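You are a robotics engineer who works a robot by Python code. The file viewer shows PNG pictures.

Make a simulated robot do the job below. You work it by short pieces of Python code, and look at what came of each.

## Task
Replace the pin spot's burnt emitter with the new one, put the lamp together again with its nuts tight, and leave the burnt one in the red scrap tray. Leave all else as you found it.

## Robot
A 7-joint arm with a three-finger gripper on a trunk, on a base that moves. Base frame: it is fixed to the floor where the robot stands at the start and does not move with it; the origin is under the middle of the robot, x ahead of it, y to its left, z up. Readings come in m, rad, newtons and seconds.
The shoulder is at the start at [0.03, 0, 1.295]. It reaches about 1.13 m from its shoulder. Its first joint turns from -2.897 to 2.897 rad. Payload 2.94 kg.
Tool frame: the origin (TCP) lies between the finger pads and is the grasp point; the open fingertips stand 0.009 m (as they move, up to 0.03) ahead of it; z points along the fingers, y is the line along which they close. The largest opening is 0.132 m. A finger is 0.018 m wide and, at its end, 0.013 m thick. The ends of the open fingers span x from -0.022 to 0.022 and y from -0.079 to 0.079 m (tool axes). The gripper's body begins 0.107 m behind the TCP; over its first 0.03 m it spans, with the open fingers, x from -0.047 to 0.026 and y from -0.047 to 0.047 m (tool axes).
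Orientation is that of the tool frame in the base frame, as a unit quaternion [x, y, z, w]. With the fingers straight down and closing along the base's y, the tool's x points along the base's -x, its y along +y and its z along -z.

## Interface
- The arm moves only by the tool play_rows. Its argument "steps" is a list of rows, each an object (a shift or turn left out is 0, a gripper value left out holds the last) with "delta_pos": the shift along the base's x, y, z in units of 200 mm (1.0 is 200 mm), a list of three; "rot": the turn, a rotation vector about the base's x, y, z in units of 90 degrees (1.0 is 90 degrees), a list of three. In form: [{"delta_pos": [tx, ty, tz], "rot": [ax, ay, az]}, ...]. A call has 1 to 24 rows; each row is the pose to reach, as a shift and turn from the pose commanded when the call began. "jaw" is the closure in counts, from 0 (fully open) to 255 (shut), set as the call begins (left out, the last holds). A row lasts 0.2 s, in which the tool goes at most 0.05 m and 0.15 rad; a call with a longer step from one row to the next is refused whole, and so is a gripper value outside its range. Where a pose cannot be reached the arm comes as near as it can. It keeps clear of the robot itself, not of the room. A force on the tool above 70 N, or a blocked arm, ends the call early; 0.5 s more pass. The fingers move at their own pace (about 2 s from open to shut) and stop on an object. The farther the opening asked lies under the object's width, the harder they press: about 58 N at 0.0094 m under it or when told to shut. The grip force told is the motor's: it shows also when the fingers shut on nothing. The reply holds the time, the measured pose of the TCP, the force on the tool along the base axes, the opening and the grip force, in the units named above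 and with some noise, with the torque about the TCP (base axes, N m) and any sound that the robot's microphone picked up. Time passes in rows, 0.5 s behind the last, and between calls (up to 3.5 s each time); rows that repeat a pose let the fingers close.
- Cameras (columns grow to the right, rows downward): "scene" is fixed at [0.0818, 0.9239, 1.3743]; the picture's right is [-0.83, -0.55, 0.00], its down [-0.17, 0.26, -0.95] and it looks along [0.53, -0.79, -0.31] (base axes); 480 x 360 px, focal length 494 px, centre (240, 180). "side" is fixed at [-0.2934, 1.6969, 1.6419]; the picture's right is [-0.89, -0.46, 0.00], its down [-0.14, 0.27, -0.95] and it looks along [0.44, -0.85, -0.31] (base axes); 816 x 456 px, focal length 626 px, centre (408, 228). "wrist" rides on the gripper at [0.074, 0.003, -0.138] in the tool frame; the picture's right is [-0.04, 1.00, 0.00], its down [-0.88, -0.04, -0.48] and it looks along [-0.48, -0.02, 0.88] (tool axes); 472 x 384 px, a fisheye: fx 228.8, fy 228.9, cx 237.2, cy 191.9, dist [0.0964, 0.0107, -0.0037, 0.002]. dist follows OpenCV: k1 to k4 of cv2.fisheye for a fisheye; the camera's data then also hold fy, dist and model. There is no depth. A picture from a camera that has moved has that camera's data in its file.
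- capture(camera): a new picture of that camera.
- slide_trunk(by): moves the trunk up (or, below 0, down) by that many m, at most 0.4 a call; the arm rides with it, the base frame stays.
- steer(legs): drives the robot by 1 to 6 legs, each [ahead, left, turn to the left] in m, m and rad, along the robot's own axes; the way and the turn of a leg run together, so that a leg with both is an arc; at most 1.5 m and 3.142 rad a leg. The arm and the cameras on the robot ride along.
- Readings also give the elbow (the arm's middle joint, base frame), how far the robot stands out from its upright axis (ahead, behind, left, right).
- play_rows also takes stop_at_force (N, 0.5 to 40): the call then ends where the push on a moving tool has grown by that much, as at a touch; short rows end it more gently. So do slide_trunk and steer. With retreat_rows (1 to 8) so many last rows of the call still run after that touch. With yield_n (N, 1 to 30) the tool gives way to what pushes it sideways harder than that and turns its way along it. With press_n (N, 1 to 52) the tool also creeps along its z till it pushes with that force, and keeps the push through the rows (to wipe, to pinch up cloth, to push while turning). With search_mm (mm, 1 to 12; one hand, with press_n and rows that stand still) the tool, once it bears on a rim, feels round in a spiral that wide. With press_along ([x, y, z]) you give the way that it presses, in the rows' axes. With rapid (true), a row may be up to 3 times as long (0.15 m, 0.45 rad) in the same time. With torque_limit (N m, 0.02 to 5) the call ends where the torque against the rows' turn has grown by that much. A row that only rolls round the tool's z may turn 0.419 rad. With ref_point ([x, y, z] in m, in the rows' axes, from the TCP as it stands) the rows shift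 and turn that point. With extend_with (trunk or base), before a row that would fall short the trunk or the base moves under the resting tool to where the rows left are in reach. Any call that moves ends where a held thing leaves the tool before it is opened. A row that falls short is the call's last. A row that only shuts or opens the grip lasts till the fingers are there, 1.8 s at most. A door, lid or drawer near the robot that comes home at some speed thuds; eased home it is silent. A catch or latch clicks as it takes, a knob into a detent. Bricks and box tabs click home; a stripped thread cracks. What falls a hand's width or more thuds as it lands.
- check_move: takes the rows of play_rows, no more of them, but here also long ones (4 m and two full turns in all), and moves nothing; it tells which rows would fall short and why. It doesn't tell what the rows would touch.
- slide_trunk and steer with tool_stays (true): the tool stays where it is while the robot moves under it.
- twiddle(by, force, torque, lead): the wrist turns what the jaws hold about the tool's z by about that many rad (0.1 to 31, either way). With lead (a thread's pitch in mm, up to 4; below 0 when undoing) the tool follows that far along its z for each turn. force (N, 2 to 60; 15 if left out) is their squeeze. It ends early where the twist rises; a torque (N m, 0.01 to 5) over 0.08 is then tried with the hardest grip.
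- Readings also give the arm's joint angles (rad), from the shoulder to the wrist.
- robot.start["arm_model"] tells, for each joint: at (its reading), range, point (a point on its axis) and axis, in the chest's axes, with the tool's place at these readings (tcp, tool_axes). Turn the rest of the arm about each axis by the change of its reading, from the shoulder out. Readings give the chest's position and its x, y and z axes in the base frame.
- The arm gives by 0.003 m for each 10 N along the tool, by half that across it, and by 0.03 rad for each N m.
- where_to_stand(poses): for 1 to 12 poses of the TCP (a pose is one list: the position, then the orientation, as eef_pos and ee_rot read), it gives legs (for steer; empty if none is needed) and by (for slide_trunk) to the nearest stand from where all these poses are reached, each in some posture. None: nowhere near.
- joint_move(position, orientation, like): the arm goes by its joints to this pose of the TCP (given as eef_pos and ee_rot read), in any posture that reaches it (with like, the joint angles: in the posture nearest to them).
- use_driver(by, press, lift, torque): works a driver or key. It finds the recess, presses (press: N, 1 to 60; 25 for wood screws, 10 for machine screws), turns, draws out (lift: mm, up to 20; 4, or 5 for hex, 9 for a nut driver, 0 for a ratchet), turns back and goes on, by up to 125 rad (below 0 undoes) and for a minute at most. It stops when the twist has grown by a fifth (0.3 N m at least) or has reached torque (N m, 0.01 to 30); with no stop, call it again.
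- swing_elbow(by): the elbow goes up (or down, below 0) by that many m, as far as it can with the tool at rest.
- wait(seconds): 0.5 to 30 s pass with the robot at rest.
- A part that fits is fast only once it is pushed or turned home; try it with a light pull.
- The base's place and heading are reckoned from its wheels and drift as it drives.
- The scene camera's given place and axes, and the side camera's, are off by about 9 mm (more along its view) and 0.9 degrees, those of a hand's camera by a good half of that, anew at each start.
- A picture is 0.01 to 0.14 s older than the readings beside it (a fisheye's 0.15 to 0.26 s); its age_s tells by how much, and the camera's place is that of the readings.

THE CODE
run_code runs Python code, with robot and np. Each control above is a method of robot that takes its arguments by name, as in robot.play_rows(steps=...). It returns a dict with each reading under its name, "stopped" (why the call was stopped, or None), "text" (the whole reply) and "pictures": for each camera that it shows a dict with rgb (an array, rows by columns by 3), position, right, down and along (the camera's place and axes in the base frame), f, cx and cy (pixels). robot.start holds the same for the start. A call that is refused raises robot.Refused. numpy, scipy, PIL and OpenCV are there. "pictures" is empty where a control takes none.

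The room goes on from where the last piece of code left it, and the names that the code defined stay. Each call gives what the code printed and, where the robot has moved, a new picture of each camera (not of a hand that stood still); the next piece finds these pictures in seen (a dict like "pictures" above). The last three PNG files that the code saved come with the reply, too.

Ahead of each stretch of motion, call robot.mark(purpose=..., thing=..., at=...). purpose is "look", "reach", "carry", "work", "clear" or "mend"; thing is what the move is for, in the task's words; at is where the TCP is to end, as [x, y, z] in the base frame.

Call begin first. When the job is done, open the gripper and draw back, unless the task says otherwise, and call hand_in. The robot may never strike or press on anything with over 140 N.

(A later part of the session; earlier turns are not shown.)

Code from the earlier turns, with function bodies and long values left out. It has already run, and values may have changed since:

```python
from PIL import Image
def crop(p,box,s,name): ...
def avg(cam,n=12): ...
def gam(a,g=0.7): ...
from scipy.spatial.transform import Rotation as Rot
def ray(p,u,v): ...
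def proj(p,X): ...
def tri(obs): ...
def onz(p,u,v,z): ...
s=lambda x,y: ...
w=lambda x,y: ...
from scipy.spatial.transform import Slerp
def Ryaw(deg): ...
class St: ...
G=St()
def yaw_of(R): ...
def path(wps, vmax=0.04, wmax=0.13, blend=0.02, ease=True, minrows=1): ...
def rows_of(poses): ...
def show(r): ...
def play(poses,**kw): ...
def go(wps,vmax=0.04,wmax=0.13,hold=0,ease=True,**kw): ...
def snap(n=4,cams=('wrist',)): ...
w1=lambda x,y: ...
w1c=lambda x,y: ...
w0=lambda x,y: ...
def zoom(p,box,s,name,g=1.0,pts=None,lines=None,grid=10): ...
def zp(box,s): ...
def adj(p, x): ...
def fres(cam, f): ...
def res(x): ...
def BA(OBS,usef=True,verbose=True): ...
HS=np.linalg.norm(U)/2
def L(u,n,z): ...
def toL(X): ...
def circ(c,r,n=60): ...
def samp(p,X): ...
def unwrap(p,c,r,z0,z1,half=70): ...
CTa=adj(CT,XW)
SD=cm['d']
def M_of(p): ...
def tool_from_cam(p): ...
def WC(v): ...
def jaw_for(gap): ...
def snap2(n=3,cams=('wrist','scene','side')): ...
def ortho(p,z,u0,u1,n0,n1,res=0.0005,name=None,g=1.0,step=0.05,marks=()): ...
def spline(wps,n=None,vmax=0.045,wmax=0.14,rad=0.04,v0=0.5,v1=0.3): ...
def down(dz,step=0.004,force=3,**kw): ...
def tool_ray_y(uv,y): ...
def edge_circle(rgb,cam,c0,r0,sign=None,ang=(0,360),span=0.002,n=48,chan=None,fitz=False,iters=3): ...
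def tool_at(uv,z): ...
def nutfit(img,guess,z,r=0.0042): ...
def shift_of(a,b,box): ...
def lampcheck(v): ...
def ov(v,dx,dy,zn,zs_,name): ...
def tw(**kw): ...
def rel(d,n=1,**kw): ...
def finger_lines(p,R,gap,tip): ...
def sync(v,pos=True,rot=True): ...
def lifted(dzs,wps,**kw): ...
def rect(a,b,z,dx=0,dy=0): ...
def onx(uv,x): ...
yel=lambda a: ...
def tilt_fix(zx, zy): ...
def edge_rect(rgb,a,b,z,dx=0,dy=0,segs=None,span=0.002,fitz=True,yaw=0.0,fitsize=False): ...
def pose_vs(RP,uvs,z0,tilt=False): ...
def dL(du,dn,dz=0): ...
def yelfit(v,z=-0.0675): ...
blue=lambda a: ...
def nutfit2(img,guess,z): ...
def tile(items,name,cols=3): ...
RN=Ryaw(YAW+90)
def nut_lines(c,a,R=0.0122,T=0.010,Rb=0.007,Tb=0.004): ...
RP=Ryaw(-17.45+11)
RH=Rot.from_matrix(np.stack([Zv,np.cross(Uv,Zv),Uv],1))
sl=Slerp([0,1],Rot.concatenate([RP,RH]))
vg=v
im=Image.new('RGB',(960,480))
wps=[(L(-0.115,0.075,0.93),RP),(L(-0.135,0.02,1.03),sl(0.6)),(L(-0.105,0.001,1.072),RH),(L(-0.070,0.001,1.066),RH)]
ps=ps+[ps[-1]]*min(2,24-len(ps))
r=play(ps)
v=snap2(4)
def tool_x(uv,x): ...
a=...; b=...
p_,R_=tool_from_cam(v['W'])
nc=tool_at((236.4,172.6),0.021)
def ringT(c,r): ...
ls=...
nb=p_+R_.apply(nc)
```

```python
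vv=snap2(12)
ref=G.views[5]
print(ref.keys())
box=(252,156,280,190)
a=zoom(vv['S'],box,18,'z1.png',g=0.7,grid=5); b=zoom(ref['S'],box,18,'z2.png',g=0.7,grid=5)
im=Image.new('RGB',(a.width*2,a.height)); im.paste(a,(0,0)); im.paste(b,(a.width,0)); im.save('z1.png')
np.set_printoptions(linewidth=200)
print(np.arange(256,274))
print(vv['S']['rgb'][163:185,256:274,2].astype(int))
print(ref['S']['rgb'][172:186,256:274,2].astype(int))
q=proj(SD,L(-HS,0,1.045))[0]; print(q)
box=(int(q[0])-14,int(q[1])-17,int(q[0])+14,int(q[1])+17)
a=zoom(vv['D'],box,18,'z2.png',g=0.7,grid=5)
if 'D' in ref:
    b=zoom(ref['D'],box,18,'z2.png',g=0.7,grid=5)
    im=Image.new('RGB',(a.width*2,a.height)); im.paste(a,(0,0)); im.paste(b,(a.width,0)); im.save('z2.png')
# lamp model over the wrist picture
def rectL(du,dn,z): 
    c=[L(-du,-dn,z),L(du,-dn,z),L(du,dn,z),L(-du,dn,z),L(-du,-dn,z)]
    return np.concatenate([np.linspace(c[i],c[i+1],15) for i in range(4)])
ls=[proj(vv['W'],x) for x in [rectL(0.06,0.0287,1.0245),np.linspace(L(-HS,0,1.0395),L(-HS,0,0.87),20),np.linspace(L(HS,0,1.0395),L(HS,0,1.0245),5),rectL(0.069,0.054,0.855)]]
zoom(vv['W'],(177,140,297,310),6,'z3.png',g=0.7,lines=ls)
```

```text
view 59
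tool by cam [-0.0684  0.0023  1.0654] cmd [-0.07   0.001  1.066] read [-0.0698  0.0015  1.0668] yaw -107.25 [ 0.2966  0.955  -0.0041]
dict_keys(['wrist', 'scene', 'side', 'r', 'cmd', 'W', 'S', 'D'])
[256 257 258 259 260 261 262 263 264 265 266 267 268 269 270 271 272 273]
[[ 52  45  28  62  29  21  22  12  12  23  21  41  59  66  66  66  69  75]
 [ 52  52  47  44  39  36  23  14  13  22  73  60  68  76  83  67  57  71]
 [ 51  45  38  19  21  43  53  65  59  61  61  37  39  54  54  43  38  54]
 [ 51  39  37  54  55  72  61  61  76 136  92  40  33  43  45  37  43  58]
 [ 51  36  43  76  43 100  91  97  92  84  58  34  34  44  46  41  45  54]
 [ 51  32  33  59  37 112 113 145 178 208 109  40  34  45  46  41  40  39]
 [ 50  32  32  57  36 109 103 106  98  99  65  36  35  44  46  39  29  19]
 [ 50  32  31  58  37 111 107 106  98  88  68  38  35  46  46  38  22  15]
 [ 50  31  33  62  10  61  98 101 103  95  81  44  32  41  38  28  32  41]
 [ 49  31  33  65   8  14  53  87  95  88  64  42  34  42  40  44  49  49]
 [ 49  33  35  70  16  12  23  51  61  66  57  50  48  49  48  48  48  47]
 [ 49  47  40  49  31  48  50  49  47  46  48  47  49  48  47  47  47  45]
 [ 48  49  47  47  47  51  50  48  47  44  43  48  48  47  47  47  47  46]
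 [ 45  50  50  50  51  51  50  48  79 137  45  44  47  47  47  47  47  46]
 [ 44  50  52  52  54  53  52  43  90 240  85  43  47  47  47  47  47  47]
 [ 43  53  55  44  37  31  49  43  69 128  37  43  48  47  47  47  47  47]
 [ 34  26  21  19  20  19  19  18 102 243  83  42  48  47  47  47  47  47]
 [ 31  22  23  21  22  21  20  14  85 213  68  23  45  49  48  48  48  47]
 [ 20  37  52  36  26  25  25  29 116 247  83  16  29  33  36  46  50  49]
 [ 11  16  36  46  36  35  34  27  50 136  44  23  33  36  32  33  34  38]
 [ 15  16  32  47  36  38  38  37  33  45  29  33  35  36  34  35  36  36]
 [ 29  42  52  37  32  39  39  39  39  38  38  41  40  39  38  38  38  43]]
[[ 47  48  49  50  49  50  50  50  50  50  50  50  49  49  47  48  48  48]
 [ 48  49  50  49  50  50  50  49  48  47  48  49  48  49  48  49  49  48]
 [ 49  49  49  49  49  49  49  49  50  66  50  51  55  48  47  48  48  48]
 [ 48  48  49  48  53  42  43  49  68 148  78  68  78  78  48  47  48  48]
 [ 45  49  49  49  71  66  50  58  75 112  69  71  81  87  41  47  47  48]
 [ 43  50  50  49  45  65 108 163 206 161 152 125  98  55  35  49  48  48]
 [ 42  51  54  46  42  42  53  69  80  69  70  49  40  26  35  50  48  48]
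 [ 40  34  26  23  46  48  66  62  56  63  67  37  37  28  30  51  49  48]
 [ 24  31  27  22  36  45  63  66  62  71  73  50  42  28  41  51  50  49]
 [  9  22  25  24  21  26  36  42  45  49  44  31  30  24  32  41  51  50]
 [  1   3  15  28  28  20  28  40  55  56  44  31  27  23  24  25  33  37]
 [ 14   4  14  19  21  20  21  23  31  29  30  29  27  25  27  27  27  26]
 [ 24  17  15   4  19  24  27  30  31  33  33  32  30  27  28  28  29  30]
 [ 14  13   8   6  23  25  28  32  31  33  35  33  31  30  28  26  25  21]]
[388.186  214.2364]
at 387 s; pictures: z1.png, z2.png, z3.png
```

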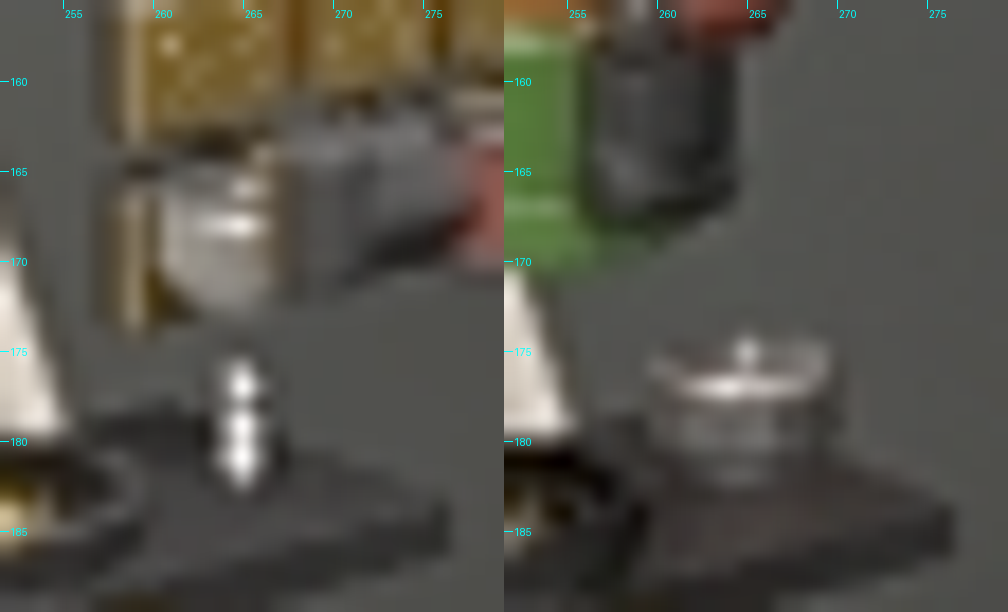

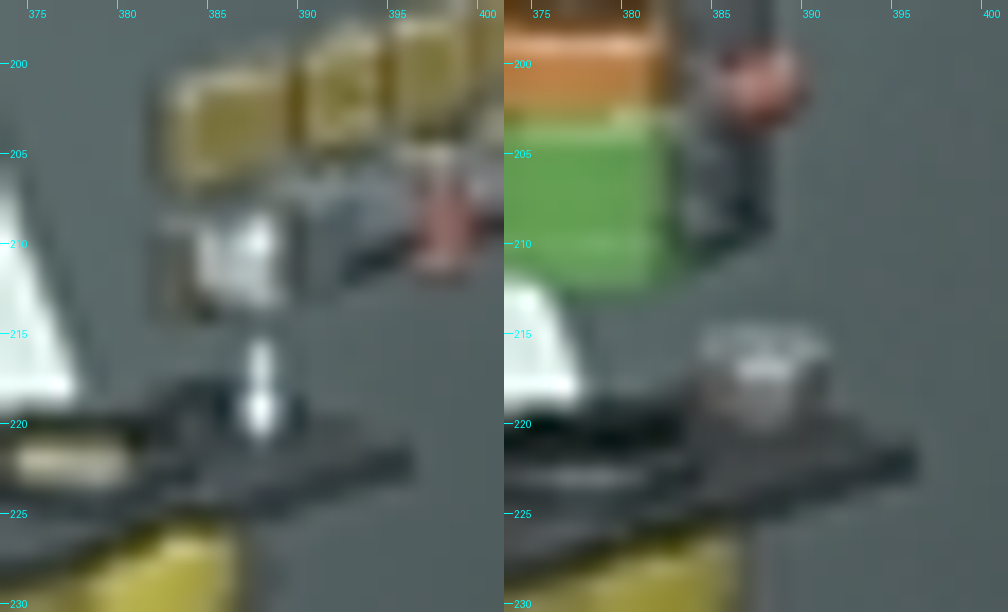

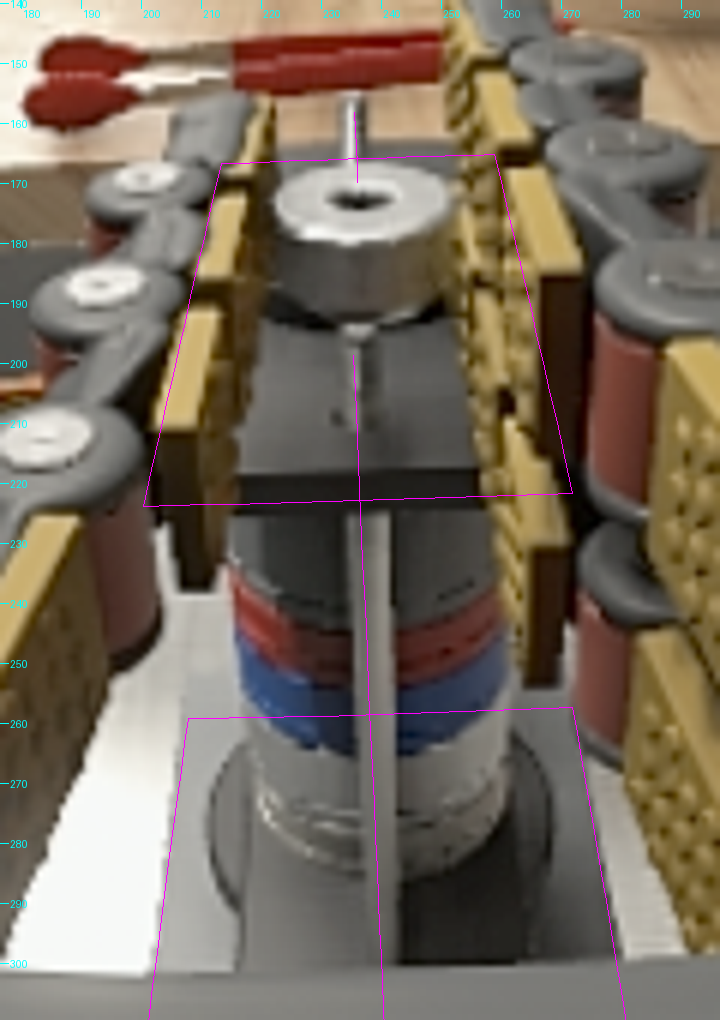

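```python
robot.mark(purpose="mend",thing="right nut onto its rod",at=list(L(-0.0664,0.0003,1.051)))
pp=L(-0.0664,0.0003,1.0625)
r=play([(G.p+(pp-G.p)*0.6,RH),(pp,RH),(pp,RH)])
v=snap2(10)
zoom(v['W'],(207,150,267,230),12,'z2.png',g=0.7)
box=(252,156,280,190)
a=zoom(v['S'],box,18,'z1.png',g=0.7,grid=5); b=zoom(ref['S'],box,18,'z1.png',g=0.7,grid=5)
im=Image.new('RGB',(a.width*2,a.height)); im.paste(a,(0,0)); im.paste(b,(a.width,0)); im.save('z1.png')
print(np.arange(256,274))
print(v['S']['rgb'][165:183,256:274,2].astype(int))
box=(374,197,402,231)
a=zoom(v['D'],box,18,'z3.png',g=0.7,grid=5); b=zoom(ref['D'],box,18,'z3.png',g=0.7,grid=5)
im=Image.new('RGB',(a.width*2,a.height)); im.paste(a,(0,0)); im.paste(b,(a.width,0)); im.save('z3.png')
```

```text
t 388.5 p [0.6487, -0.0468, 1.0621] cmd [ 0.6494 -0.0464  1.0625] yaw -107.36 z [ 0.2984  0.9544 -0.    ] F [-0.6, 0.5, 0.6] T [0.0, -0.01, -0.01] gap 0.0229 gf 36.3 | stop: None
   joints allow a turn about the tool's z of [2.618, -3.491]
view 60
tool by cam [-0.0656  0.      1.0631] cmd [-0.0664  0.0003  1.0625] read [-0.067  -0.0002  1.0621] yaw -107.44 [ 0.2997  0.954  -0.0026]
[256 257 258 259 260 261 262 263 264 265 266 267 268 269 270 271 272 273]
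[[ 50  42  38  42  27  42  13  15  17  38  65  67  77  74  63  50  69  76]
 [ 53  52  49  50  48  47  29  29  36  50  54  61  85  87  78  54  63  66]
 [ 45  22  20  20  32  58  64  60 100 118  55  30  49  53  45  34  51  59]
 [ 40  51  77  58  80  74  79  56  80  94  49  30  43  46  40  40  56  59]
 [ 33  34  65  45 106 140 208 138 128 132  52  30  44  47  43  41  52  49]
 [ 32  27  55  35  95  90 123 146 213 116  42  30  44  48  42  36  37  29]
 [ 33  26  54  32  97  89  93  88  99  75  42  32  44  48  41  29  18  12]
 [ 31  26  53  33 101  96 100  91  91  79  45  33  45  47  41  25  16  16]
 [ 30  25  51  22  35  40  77  89  92  79  37  25  37  37  28  34  48  53]
 [ 29  25  54  21  28  21  56  80  85  90  56  32  43  44  45  50  50  50]
 [ 31  24  58  26  19  28  35  47  41  48  38  47  48  48  49  48  48  48]
 [ 44  47  46  37  46  49  47  45  63 136  47  43  47  47  47  47  48  48]
 [ 45  52  51  51  53  53  51  42  86 241  85  41  47  47  48  48  47  48]
 [ 41  55  57  45  36  29  47  40  60 129  40  42  47  47  47  47  47  47]
 [ 32  25  16  15  18  16  17  17 103 243  84  40  48  47  47  47  47  47]
 [ 30  18  18  17  19  18  17  12  86 212  69  20  44  49  48  48  48  47]
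 [ 20  38  51  34  22  23  21  26 117 247  84  12  24  29  32  46  50  49]
 [ 11  16  36  43  31  26  27  20  50 136  43  18  28  31  28  29  32  35]]
at 388 s; pictures: scene, wrist, side, z2.png, z1.png, z3.png
```

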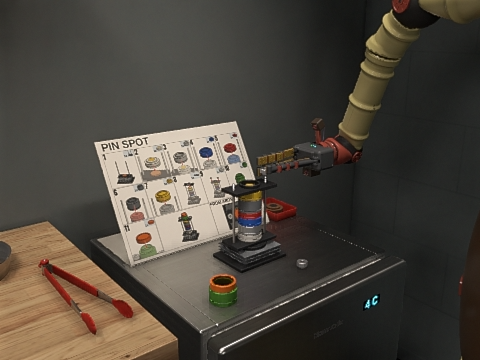

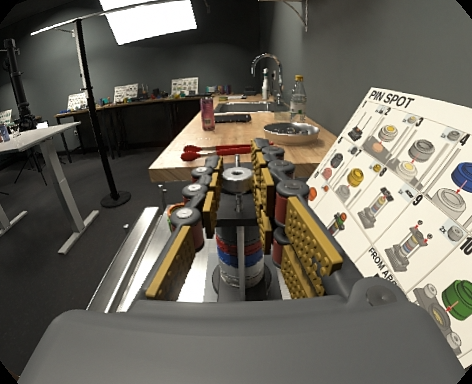

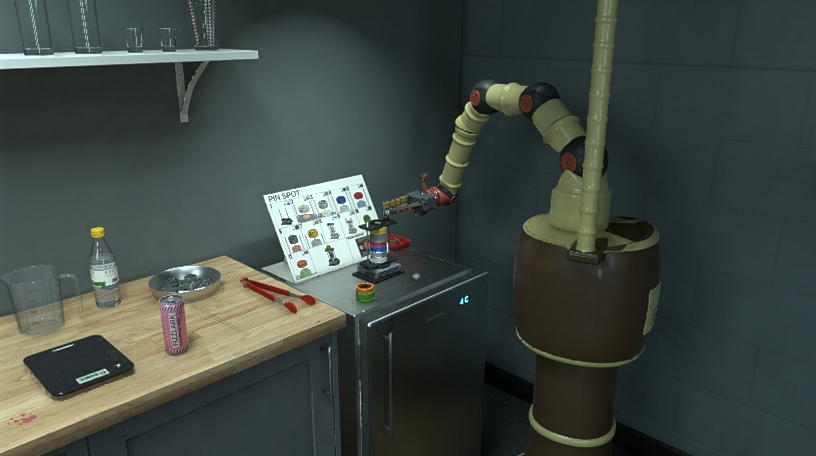

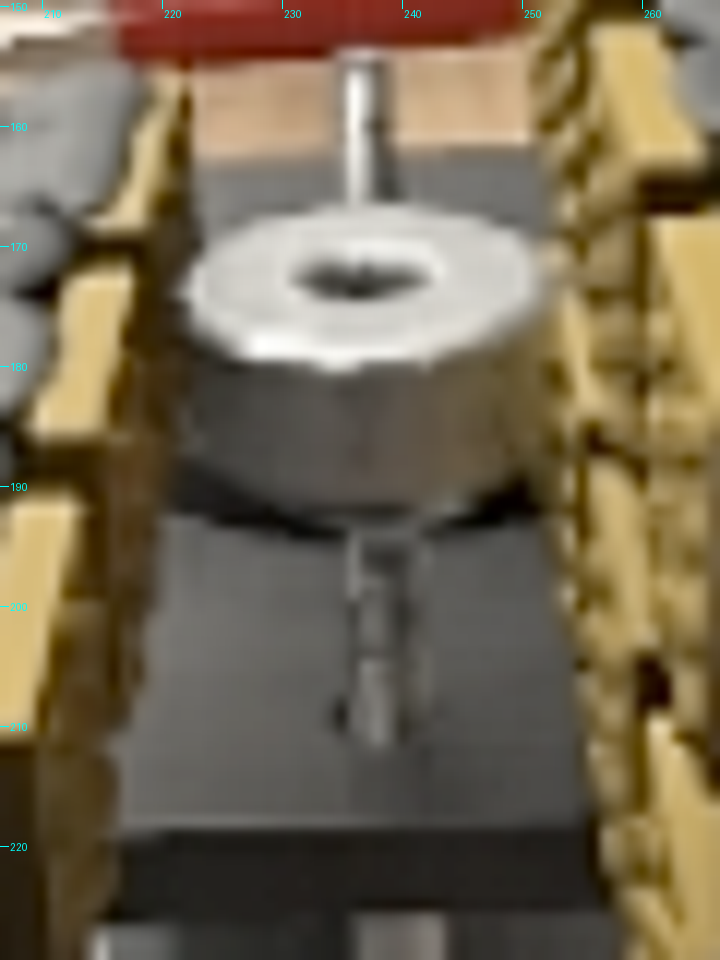

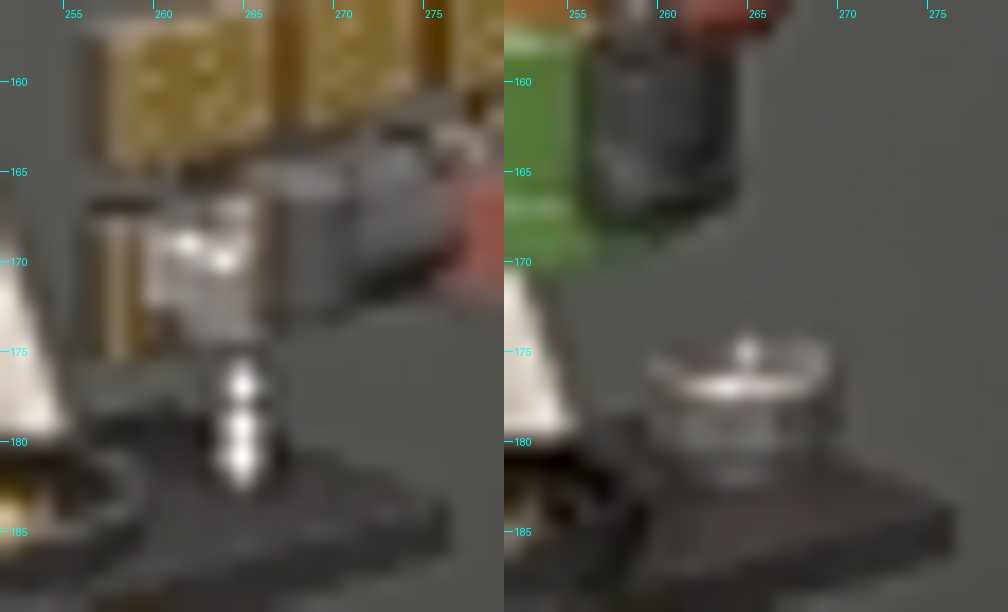

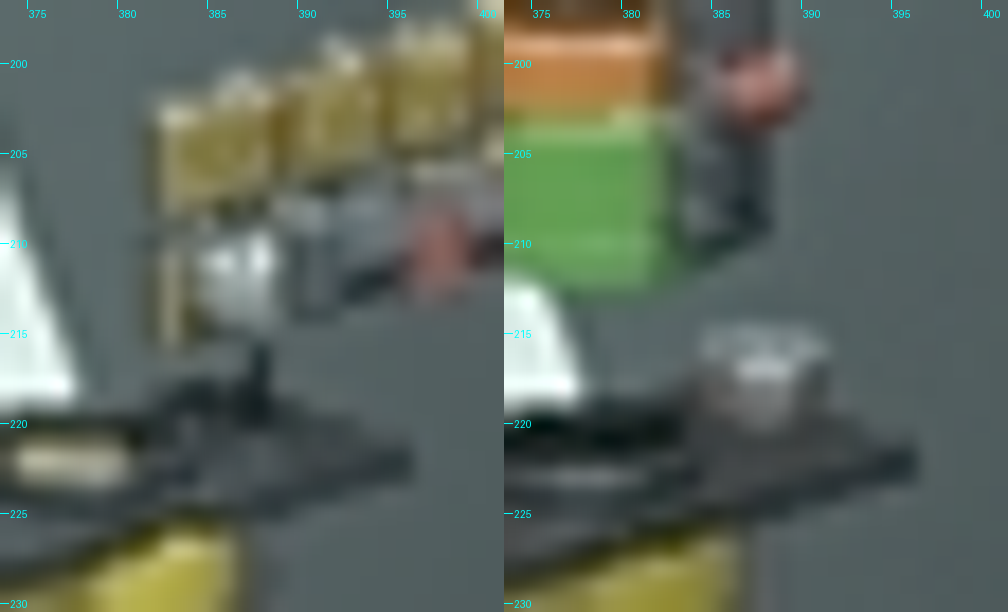

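```python
p0=L(-0.0666,0.0006,1.0625)
r=play([(p0-[0,0,0.00125*(i+1)],RH) for i in range(9)],stop_at_force=2.5)
print(r['text'])
v=snap2(6)
zoom(v['W'],(207,150,267,230),12,'z2.png',g=0.7)
box=(250,156,282,190)
a=zoom(v['S'],box,16,'z1.png',g=0.7,grid=5); b=zoom(ref['S'],box,16,'z1.png',g=0.7,grid=5)
im=Image.new('RGB',(a.width*2,a.height)); im.paste(a,(0,0)); im.paste(b,(a.width,0)); im.save('z1.png')
```

```text
t 390.6 p [0.649, -0.0487, 1.0518] cmd [ 0.6496 -0.0466  1.0513] yaw -107.43 z [ 0.2995  0.9541 -0.0008] F [1.0, 1.2, -0.8] T [0.0, -0.02, 0.02] gap 0.0229 gf 36.6 | stop: None
   joints allow a turn about the tool's z of [2.618, -3.491]
time: 390.6
eef_pos: [0.649, -0.0487, 1.0518]
ee_rot: [0.57, 0.419, 0.57, -0.418]
ft_force: [1.0, 1.2, -0.8]
wrist_torque: [0.0, -0.02, 0.02]
finger_gap: 0.0229
gripper_force: 36.6
joint angles: [0.515, 0.932, 0.501, 1.292, 1.377, 1.655, 0.401]
elbow: [0.3842, -0.1995, 1.4171]
joints allow a turn about the tool's z of: [2.618, -3.491]
trunk travel left (down, up): [-0.358, 0.182]
robot x, y, heading: [0.0002, 0.0017, 0.001]
stands out: [0.68, 0.27, 0.27, 0.36]
chest position: [0.0079, -0.0024, 1.2932]
chest axes: [[1.0, 0.0001, -0.0057], [-0.0001, 1.0, 0.0014], [0.0057, -0.0014, 1.0]]
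view 61
tool by cam [-0.0671  0.0001  1.0517] cmd [-0.0666  0.0006  1.0513] read [-0.0688  0.0006  1.0518] yaw -107.45 [ 0.2998  0.954  -0.0028]
at 391 s; pictures: scene, wrist, side, z2.png, z1.png
```

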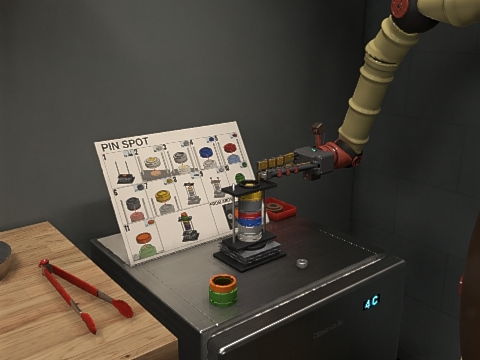

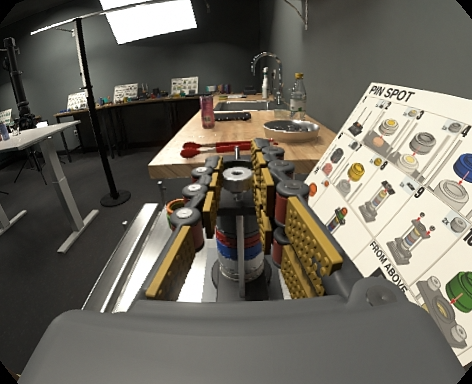

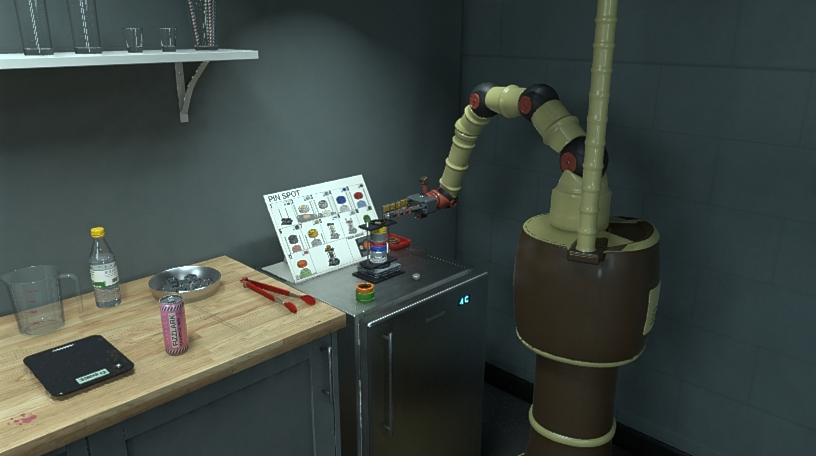

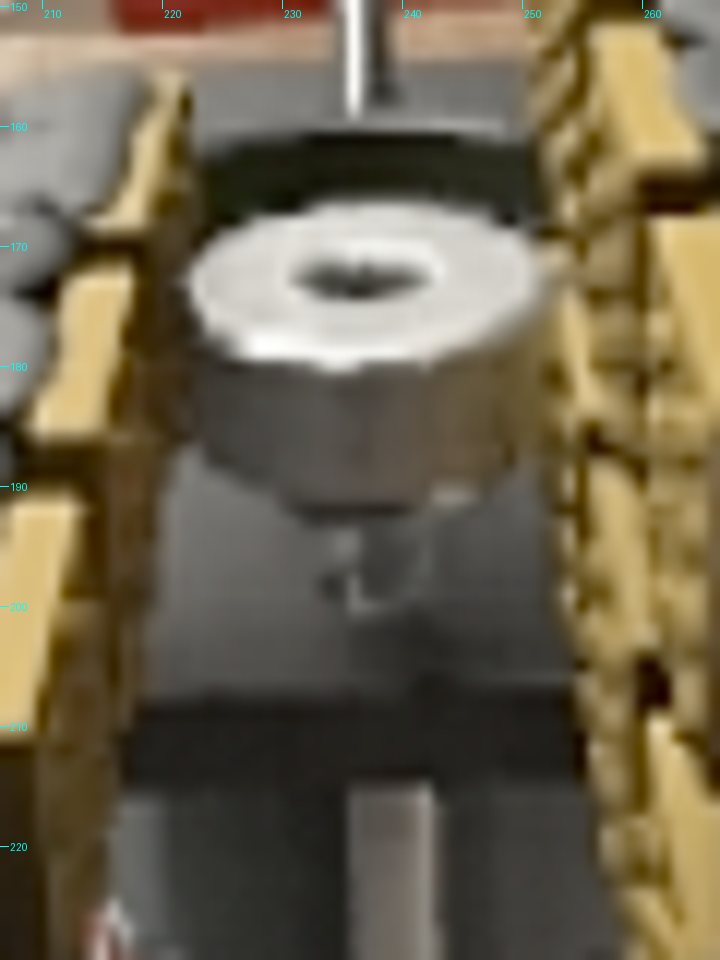

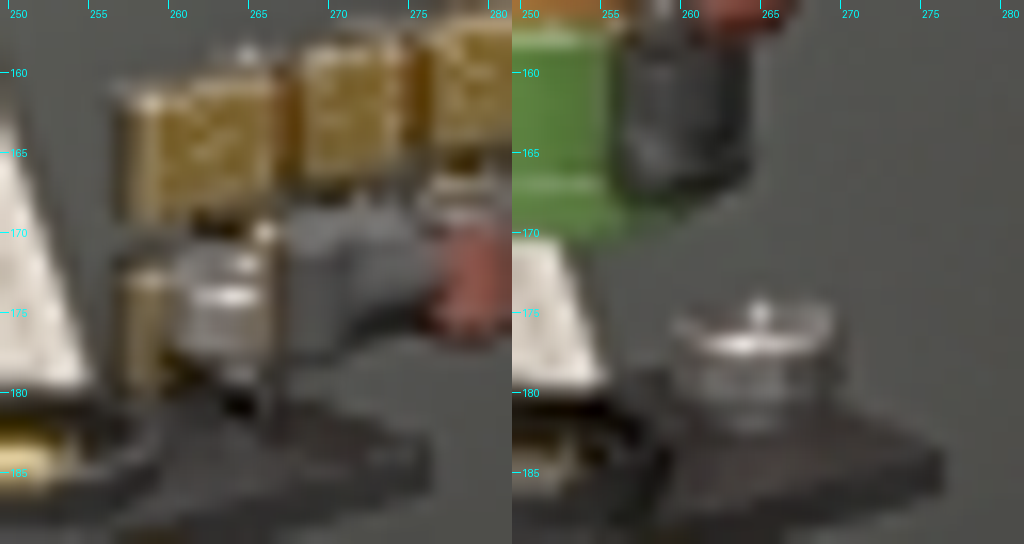

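```python
r=down(0.0015,step=0.00075,force=2.5)
robot.mark(purpose="clear",thing="right nut",at=list(L(-0.09,-0.02,1.10)))
r=play([(G.p,G.R)],jaw=jaw_for(0.042))
print(r['text'])
v=snap2(6)
zoom(v['W'],(197,150,277,230),12,'z2.png',g=0.7)
box=(250,156,282,190)
a=zoom(v['S'],box,16,'z1.png',g=0.7,grid=5); b=zoom(ref['S'],box,16,'z1.png',g=0.7,grid=5)
im=Image.new('RGB',(a.width*2,a.height)); im.paste(a,(0,0)); im.paste(b,(a.width,0)); im.save('z1.png')
for k,x in G.put.items():
    try: print(k,toL(x[0]),yaw_of(x[1]))
    except Exception as e: print(k,x)
for k,x in G.pick.items():
    try: print('pick',k,toL(x[0]),yaw_of(x[1]))
    except Exception as e: print('pick',k,x)
for i,w in enumerate(G.views):
    if 'W' in w:
        p_,R_=tool_from_cam(w['W']); print(i,toL(p_),'%.1f'%yaw_of(R_),w['r'].get('finger_gap'),w['r'].get('time'))
```

```text
t 391.9 p [0.6492, -0.0466, 1.0497] cmd [ 0.6492 -0.0466  1.0497] yaw -107.38 z [0.2987 0.9543 0.0003] F [-0.1, 1.5, 1.0] T [0.08, -0.03, 0.0] gap 0.0229 gf 36.5 | stop: stopped in row 2: the force on the tool changed by as much as was asked; the commanded pose now lies on the row's line, as far along as the tool got
   joints allow a turn about the tool's z of [2.618, -3.491]
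   stopped in row 2 the force on the tool changed by as much as was asked; the commanded pose now lies on the row's line, as far along as the tool got
t 393.4 p [0.6481, -0.0466, 1.0503] cmd [ 0.6496 -0.0466  1.0497] yaw -107.61 z [0.3025 0.9532 0.002 ] F [-0.4, 0.4, 0.2] T [-0.03, 0.0, -0.01] gap 0.0418 gf 0.0 | stop: None
   mean force [0.49, 0.53, 0.32]
   joints allow a turn about the tool's z of [2.618, -3.491]
time: 393.4
eef_pos: [0.6481, -0.0466, 1.0503]
ee_rot: [0.57, 0.417, 0.571, -0.418]
ft_force: [-0.4, 0.4, 0.2]
mean force: [0.49, 0.53, 0.32]
wrist_torque: [-0.03, 0.0, -0.01]
finger_gap: 0.0418
gripper_force: 0.0
joint angles: [0.515, 0.937, 0.501, 1.29, 1.377, 1.656, 0.401]
elbow: [0.3834, -0.2011, 1.4142]
joints allow a turn about the tool's z of: [2.618, -3.491]
trunk travel left (down, up): [-0.358, 0.182]
robot x, y, heading: [0.0002, 0.0017, 0.001]
stands out: [0.689, 0.27, 0.27, 0.36]
chest position: [0.0079, -0.0025, 1.2932]
chest axes: [[1.0, 0.0, -0.0056], [0.0, 1.0, 0.0015], [0.0056, -0.0015, 1.0]]
view 62
tool by cam [-0.066   0.0007  1.0504] cmd [-0.0666  0.0006  1.0497] read [-0.067  -0.0009  1.0503] yaw -107.35 [0.2982 0.9545 0.001 ]
green [0.6088 0.209  0.8858]
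nutL [ 0.5413 -0.0057  0.8879]
nutR [ 0.5218 -0.0677  0.8873]
plate [0.7185 0.1745 0.879 ]
stack [0.5647 0.0918 0.8834]
pick green [0.669  0.0171 1.062 ]
pick nutL [0.6831 0.0613 1.0603]
pick nutR [ 0.6536 -0.0285  1.0648]
pick plate [0.6685 0.0164 1.0505]
pick stack [0.6691 0.017  0.9492]
pick emit [0.669  0.0168 0.9325]
3 [ 0.002  -0.0004  1.0631] -107.1 0.0736 8.1
4 [0.0007 0.0008 1.0632] -107.6 0.0556 9.4
5 [ 0.0041 -0.0073  1.1077] -107.5 0.0556 11.6
6 [ 0.1667 -0.1154  0.886 ] -107.6 0.0556 16.1
7 [ 0.0472 -0.0012  1.0825] -107.6 0.0393 20.3
8 [0.0481 0.0024 1.0609] -107.7 0.0343 21.5
9 [0.0465 0.0007 1.0602] -107.7 0.0233 22.6
10 [ 0.046  -0.      1.0602] -103.1 0.0233 23.5
11 [0.0466 0.0016 1.0602] -65.5 0.0228 25.7
12 [0.0466 0.0006 1.0661] 126.3 0.035 77.0
13 [0.0477 0.     1.0732] 156.3 0.0227 131.2
14 [-0.0579 -0.1151  0.8875] 72.8 0.0227 136.5
15 [-0.0484 -0.0035  1.08  ] -2.0 0.0349 140.6
16 [-0.0468  0.0009  1.0657] -1.9 0.0349 141.7
17 [-0.0463  0.0004  1.0674] 147.5 0.0349 214.1
18 [-0.0456  0.0007  1.0727] -10.1 0.0232 276.3
19 [-0.1253 -0.1139  0.8864] -107.3 0.0232 282.6
20 [0.0004 0.0025 1.0699] -107.2 0.0711 287.1
21 [ 0.0012 -0.0002  1.0493] -107.2 0.056 289.2
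22 [-0.0003 -0.0013  1.079 ] -107.4 0.056 290.9
23 [ 0.1662 -0.0005  0.8779] -107.2 0.056 294.6
24 [-0.0011  0.0001  0.9496] -107.3 0.0752 299.5
25 [-0.0003  0.0008  0.9493] -107.3 0.0549 300.5
26 [-0.0016 -0.0015  0.9678] -107.3 0.0549 301.9
27 [ 0.0393 -0.1232  0.883 ] -107.3 0.0549 305.7
28 [ 0.0004 -0.0003  0.9317] -107.3 0.0759 310.6
29 [0.0007 0.001  0.934 ] -107.3 0.0548 312.2
30 [-0.0007 -0.0008  0.9562] -107.4 0.0548 313.7
31 [-0.2334  0.1743  0.9261] -99.5 0.0548 317.7
32 [-0.2332  0.1736  0.8868] -99.5 0.0548 320.1
33 [-0.2384 -0.0423  0.9039] -107.1 0.0742 325.1
34 [-0.2366 -0.0444  0.8826] -107.1 0.0553 327.2
35 [ 0.0006 -0.0016  0.9467] -107.1 0.0549 331.5
36 [0.0007 0.0014 0.9335] -107.1 0.0549 333.4
37 [0.0015 0.0005 0.9335] -107.2 0.0752 334.8
38 [ 0.0398 -0.1235  0.8842] -107.1 0.0752 338.5
39 [ 0.0407 -0.1236  0.8964] -107.2 0.0547 341.8
40 [ 0.0011 -0.0008  0.9624] -107.1 0.0547 344.6
41 [0.0003 0.0005 0.9496] -107.0 0.0547 346.9
42 [ 0.1669 -0.0014  0.8924] -107.2 0.076 351.9
43 [ 0.1663 -0.0006  0.8796] -107.2 0.0555 353.9
44 [-0.     -0.001   1.0743] -107.1 0.0555 357.3
45 [-0.0003 -0.0009  1.0736] -107.2 0.0555 357.9
46 [0.0009 0.0013 1.0491] -107.0 0.0555 360.7
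47 [-0.1257 -0.1139  0.8992] -107.4 0.0373 365.2
48 [-0.1251 -0.1156  0.8876] -107.6 0.0236 368.1
49 [-0.1117 -0.0971  1.0935] -107.5 0.0177 370.2
50 [-0.1117 -0.0971  1.0935] -107.5 0.0177 370.2
51 [-0.1112 -0.0978  1.0921] -107.6 0.017 372.4
52 [-0.1054  0.0953  0.9255] -17.3 0.0445 376.3
53 [-0.1054  0.0953  0.9255] -17.3 0.0445 376.3
54 [-0.1058  0.096   0.8919] -29.5 0.0445 377.5
55 [-0.1034  0.0946  0.8846] -6.4 0.0445 378.9
56 [-0.1051  0.0952  0.88  ] -6.4 0.0229 381.1
57 [-0.1061  0.0943  0.8932] -6.7 0.0229 382.0
58 [-0.0684  0.0023  1.0654] -107.3 0.0229 387.5
59 [-0.0684  0.0023  1.0654] -107.3 0.0229 387.5
60 [-0.0656  0.      1.0631] -107.4 0.0229 388.5
61 [-0.0671  0.0001  1.0517] -107.4 0.0229 390.6
62 [-0.066   0.0007  1.0504] -107.4 0.0418 393.4
at 393 s; pictures: scene, wrist, side, z2.png, z1.png
```

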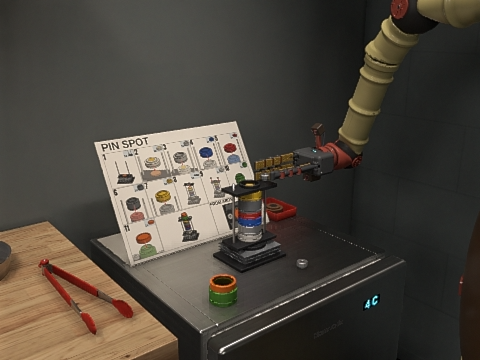

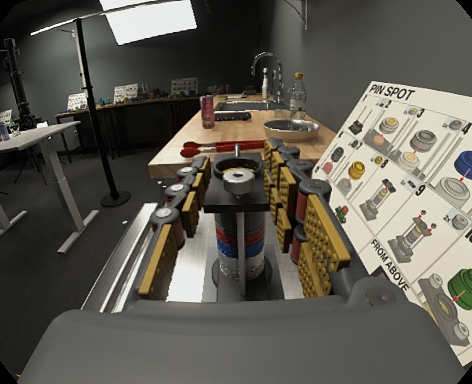

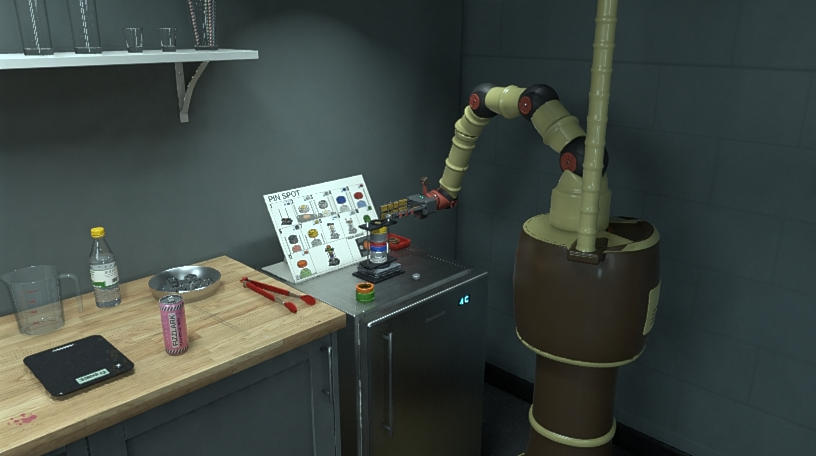

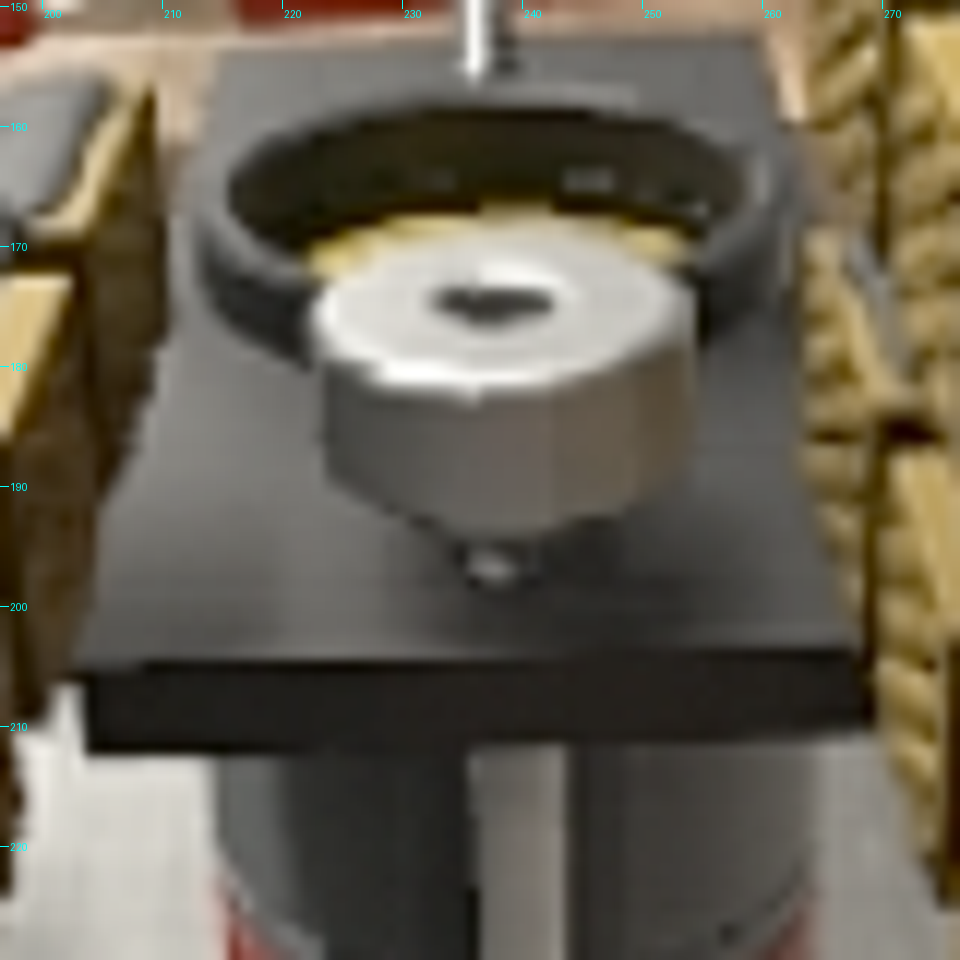

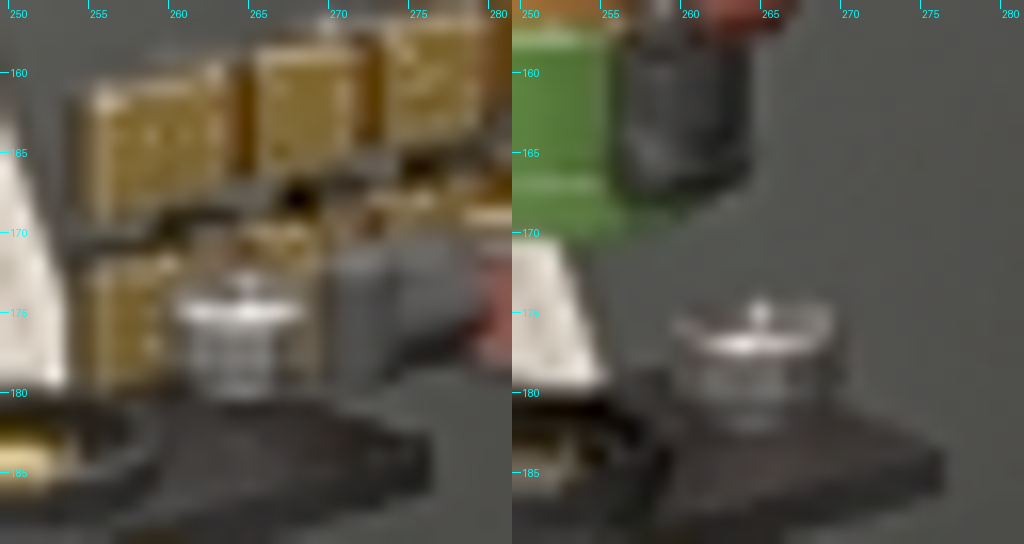

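```python
sl2=Slerp([0,1],Rot.concatenate([RH,RN]))
nl=toL(G.put['nutL'][0]) if np.ndim(G.put['nutL'])>1 or isinstance(G.put['nutL'],tuple) else toL(G.put['nutL'])
print(nl)
wps=[(L(-0.085,0.0,1.085),RH),(L(-0.10,-0.075,1.06),sl2(0.5)),(L(-0.062,-0.115,0.96),RN),(L(-0.0595,-0.115,0.896),RN)]
ps=spline(wps,vmax=0.04,wmax=0.14,v0=0.3)
print(len(ps))
for p,R in ps:
    print(toL(p).round(3),'tip',toL(p+R.apply([0,0,0.031])).round(3),'body',toL(p+R.apply([0,0,-0.12])).round(3),'cam',toL(p+R.apply([0.074,0,-0.138])).round(3))
r=robot.check_move(steps=rows_of(ps[:24])); print(r['text'])
```

```text
[-0.06   -0.115   0.8879]
20
[-0.072  0.     1.06 ] tip [-0.041  0.     1.06 ] body [-0.192  0.     1.06 ] cam [-0.21   0.     1.134]
[-0.085 -0.011  1.076] tip [-0.054 -0.011  1.076] body [-0.205 -0.011  1.077] cam [-0.222 -0.011  1.151]
[-0.087 -0.016  1.077] tip [-0.056 -0.019  1.074] body [-0.206 -0.007  1.087] cam [-0.218 -0.012  1.162]
[-0.089 -0.023  1.076] tip [-0.059 -0.027  1.071] body [-0.206 -0.005  1.097] cam [-0.212 -0.015  1.172]
[-0.091 -0.03   1.075] tip [-0.062 -0.037  1.067] body [-0.204 -0.006  1.106] cam [-0.206 -0.021  1.181]
[-0.093 -0.04   1.072] tip [-0.065 -0.047  1.061] body [-0.201 -0.009  1.114] cam [-0.198 -0.031  1.187]
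[-0.094 -0.049  1.068] tip [-0.068 -0.058  1.054] body [-0.196 -0.014  1.121] cam [-0.19  -0.042  1.192]
[-0.095 -0.058  1.063] tip [-0.071 -0.068  1.046] body [-0.189 -0.02   1.127] cam [-0.18  -0.054  1.194]
[-0.095 -0.066  1.057] tip [-0.073 -0.077  1.038] body [-0.181 -0.027  1.131] cam [-0.169 -0.066  1.195]
[-0.094 -0.074  1.049] tip [-0.074 -0.085  1.028] body [-0.17  -0.034  1.133] cam [-0.157 -0.08   1.192]
[-0.092 -0.081  1.04 ] tip [-0.075 -0.091  1.016] body [-0.158 -0.043  1.132] cam [-0.144 -0.094  1.187]
[-0.088 -0.087  1.029] tip [-0.074 -0.097  1.003] body [-0.144 -0.052  1.129] cam [-0.13  -0.108  1.178]
[-0.083 -0.093  1.016] tip [-0.072 -0.101  0.988] body [-0.128 -0.061  1.123] cam [-0.115 -0.122  1.166]
[-0.078 -0.098  1.003] tip [-0.069 -0.105  0.974] body [-0.112 -0.072  1.115] cam [-0.101 -0.137  1.153]
[-0.073 -0.103  0.99 ] tip [-0.067 -0.108  0.96 ] body [-0.097 -0.084  1.106] cam [-0.088 -0.152  1.138]
[-0.07  -0.107  0.978] tip [-0.066 -0.11   0.947] body [-0.082 -0.095  1.097] cam [-0.077 -0.167  1.122]
[-0.067 -0.11   0.966] tip [-0.066 -0.11   0.935] body [-0.069 -0.108  1.086] cam [-0.068 -0.182  1.105]
[-0.061 -0.115  0.935] tip [-0.061 -0.115  0.904] body [-0.061 -0.115  1.055] cam [-0.061 -0.189  1.073]
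[-0.06  -0.115  0.908] tip [-0.06  -0.115  0.877] body [-0.06  -0.115  1.028] cam [-0.06  -0.189  1.046]
[-0.06  -0.115  0.896] tip [-0.06  -0.115  0.865] body [-0.06  -0.115  1.016] cam [-0.06  -0.189  1.034]
every row is in reach
at 393 s; pictures: scene, wrist, side
```

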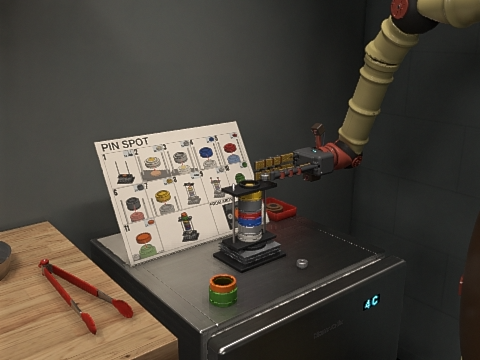

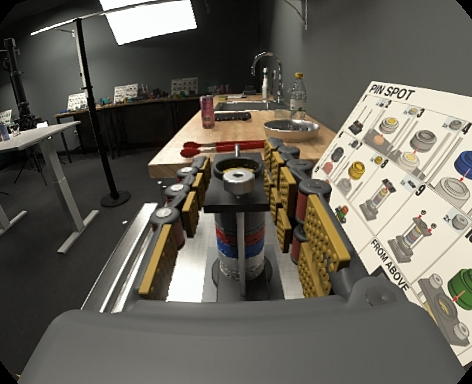

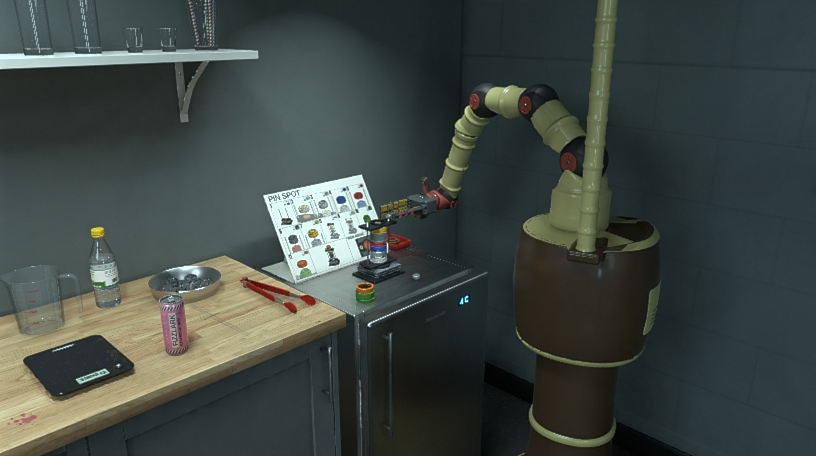

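```python
wps=[(L(-0.085,0.0,1.095),RH),(L(-0.105,-0.08,1.065),sl2(0.5)),(L(-0.062,-0.115,0.96),RN),(L(-0.0595,-0.115,0.896),RN)]
ps=spline(wps,vmax=0.038,wmax=0.14,v0=0.3)
cor=np.array([[x,y,z] for x in (-0.022,0,0.022) for y in (0.021,0.036) for z in (0.031,0.0,-0.03)]+[[x,y,z] for x in (-0.009,0.009) for y in (-0.021,-0.036) for z in (0.031,0.0,-0.03)])
def dbox(q,lo,hi): return np.linalg.norm(np.maximum(0,np.maximum(np.array(lo)-q,q-np.array(hi))),axis=1).min()
for p,R in ps[:14]:
    q=np.array([toL(x) for x in p+R.apply(cor)])
    print('%.3f %.3f'%(dbox(q,(-0.06,-0.029,1.01),(0.06,0.029,1.0245)),dbox(q,(-0.06,-0.012,1.02),(-0.035,0.012,1.044))),end=' | ')
print(len(ps))
robot.mark(purpose="reach",thing="left nut",at=list(L(-0.0595,-0.115,0.881)))
r=play(ps+[ps[-1]])
v=snap2(4)
zoom(v['W'],(197,130,277,210),12,'z2.png',g=0.7)
Image.fromarray(v['wrist']['rgb']).resize((944,768),Image.BICUBIC).save('w.png')
print(nutfit2(v['wrist']['rgb'],(0,0),0.896-0.8615))
```

```text
0.014 0.009 | 0.035 0.016 | 0.038 0.019 | 0.037 0.018 | 0.035 0.015 | 0.030 0.014 | 0.026 0.012 | 0.023 0.019 | 0.020 0.029 | 0.022 0.036 | 0.029 0.039 | 0.029 0.044 | 0.033 0.044 | 0.035 0.051 | 20
Traceback (most recent call last):
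  File "code93", line 10, in <module>
    r=play(ps+[ps[-1]])
  File "code5", line 35, in play
    r=robot.play_rows(steps=rows_of(poses),**kw)
Refused: row 17 steps farther than a row can; nothing moved
at 393 s; pictures: scene, wrist, side
```

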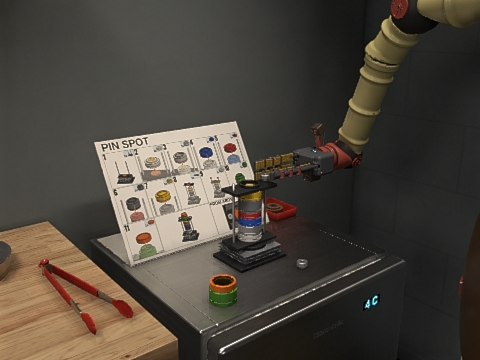

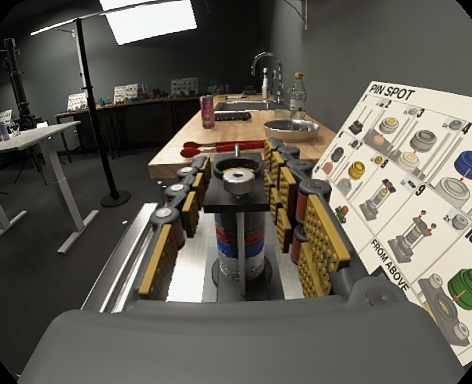

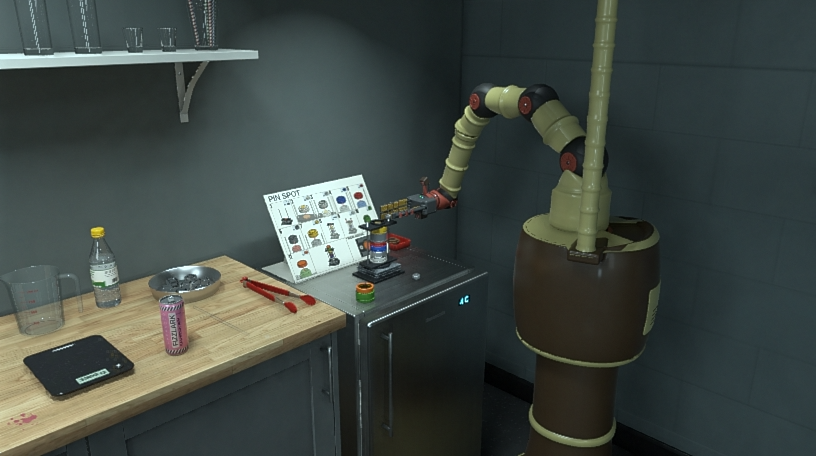

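```python
def stepmax(ps):
    P=[(G.p,G.R)]+ps
    return max(np.linalg.norm(b[0]-a[0]) for a,b in zip(P,P[1:])),max((b[1]*a[1].inv()).magnitude() for a,b in zip(P,P[1:]))
for wm in (0.135,0.13,0.125,0.12):
    ps=spline(wps,vmax=0.038,wmax=wm,v0=0.3); s=stepmax(ps); print(wm,len(ps),s)
    if s[0]<0.049 and s[1]<0.148: break
robot.mark(purpose="reach",thing="left nut",at=list(L(-0.0595,-0.115,0.881)))
r=play(ps+[ps[-1]])
v=snap2(4)
zoom(v['W'],(197,130,277,210),12,'z2.png',g=0.7)
Image.fromarray(v['wrist']['rgb']).resize((944,768),Image.BICUBIC).save('w.png')
print(nutfit2(v['wrist']['rgb'],(0,0),0.896-0.8615))
```

```text
0.135 21 (np.float64(0.0332261184709263), 0.14883785523135254)
0.13 22 (np.float64(0.03321275315819767), 0.1415507549135192)
t 398.8 p [0.5418, -0.0064, 0.8961] cmd [ 0.5415 -0.0052  0.896 ] yaw -17.49 z [-0.0026 -0.0037 -1.    ] F [0.8, -0.7, 0.5] T [-0.01, 0.02, -0.01] gap 0.0418 gf 0.0 | stop: None
   joints allow a turn about the tool's z of [2.618, -3.142]
view 63
tool by cam [-0.0588 -0.1145  0.895 ] cmd [-0.0595 -0.115   0.896 ] read [-0.0606 -0.1143  0.8961] yaw -17.28 [-0.004  -0.0036 -1.    ]
((array([-0.0011, -0.0016,  0.0345]), np.float64(0.0038932896443114318), np.float64(0.00015823501320299106), 48), (array([-0.0025, -0.0015,  0.0345]), np.float64(0.011336995952498577), np.float64(0.000190243166429023), 48))
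at 399 s; pictures: scene, wrist, side, z2.png, w.png
```

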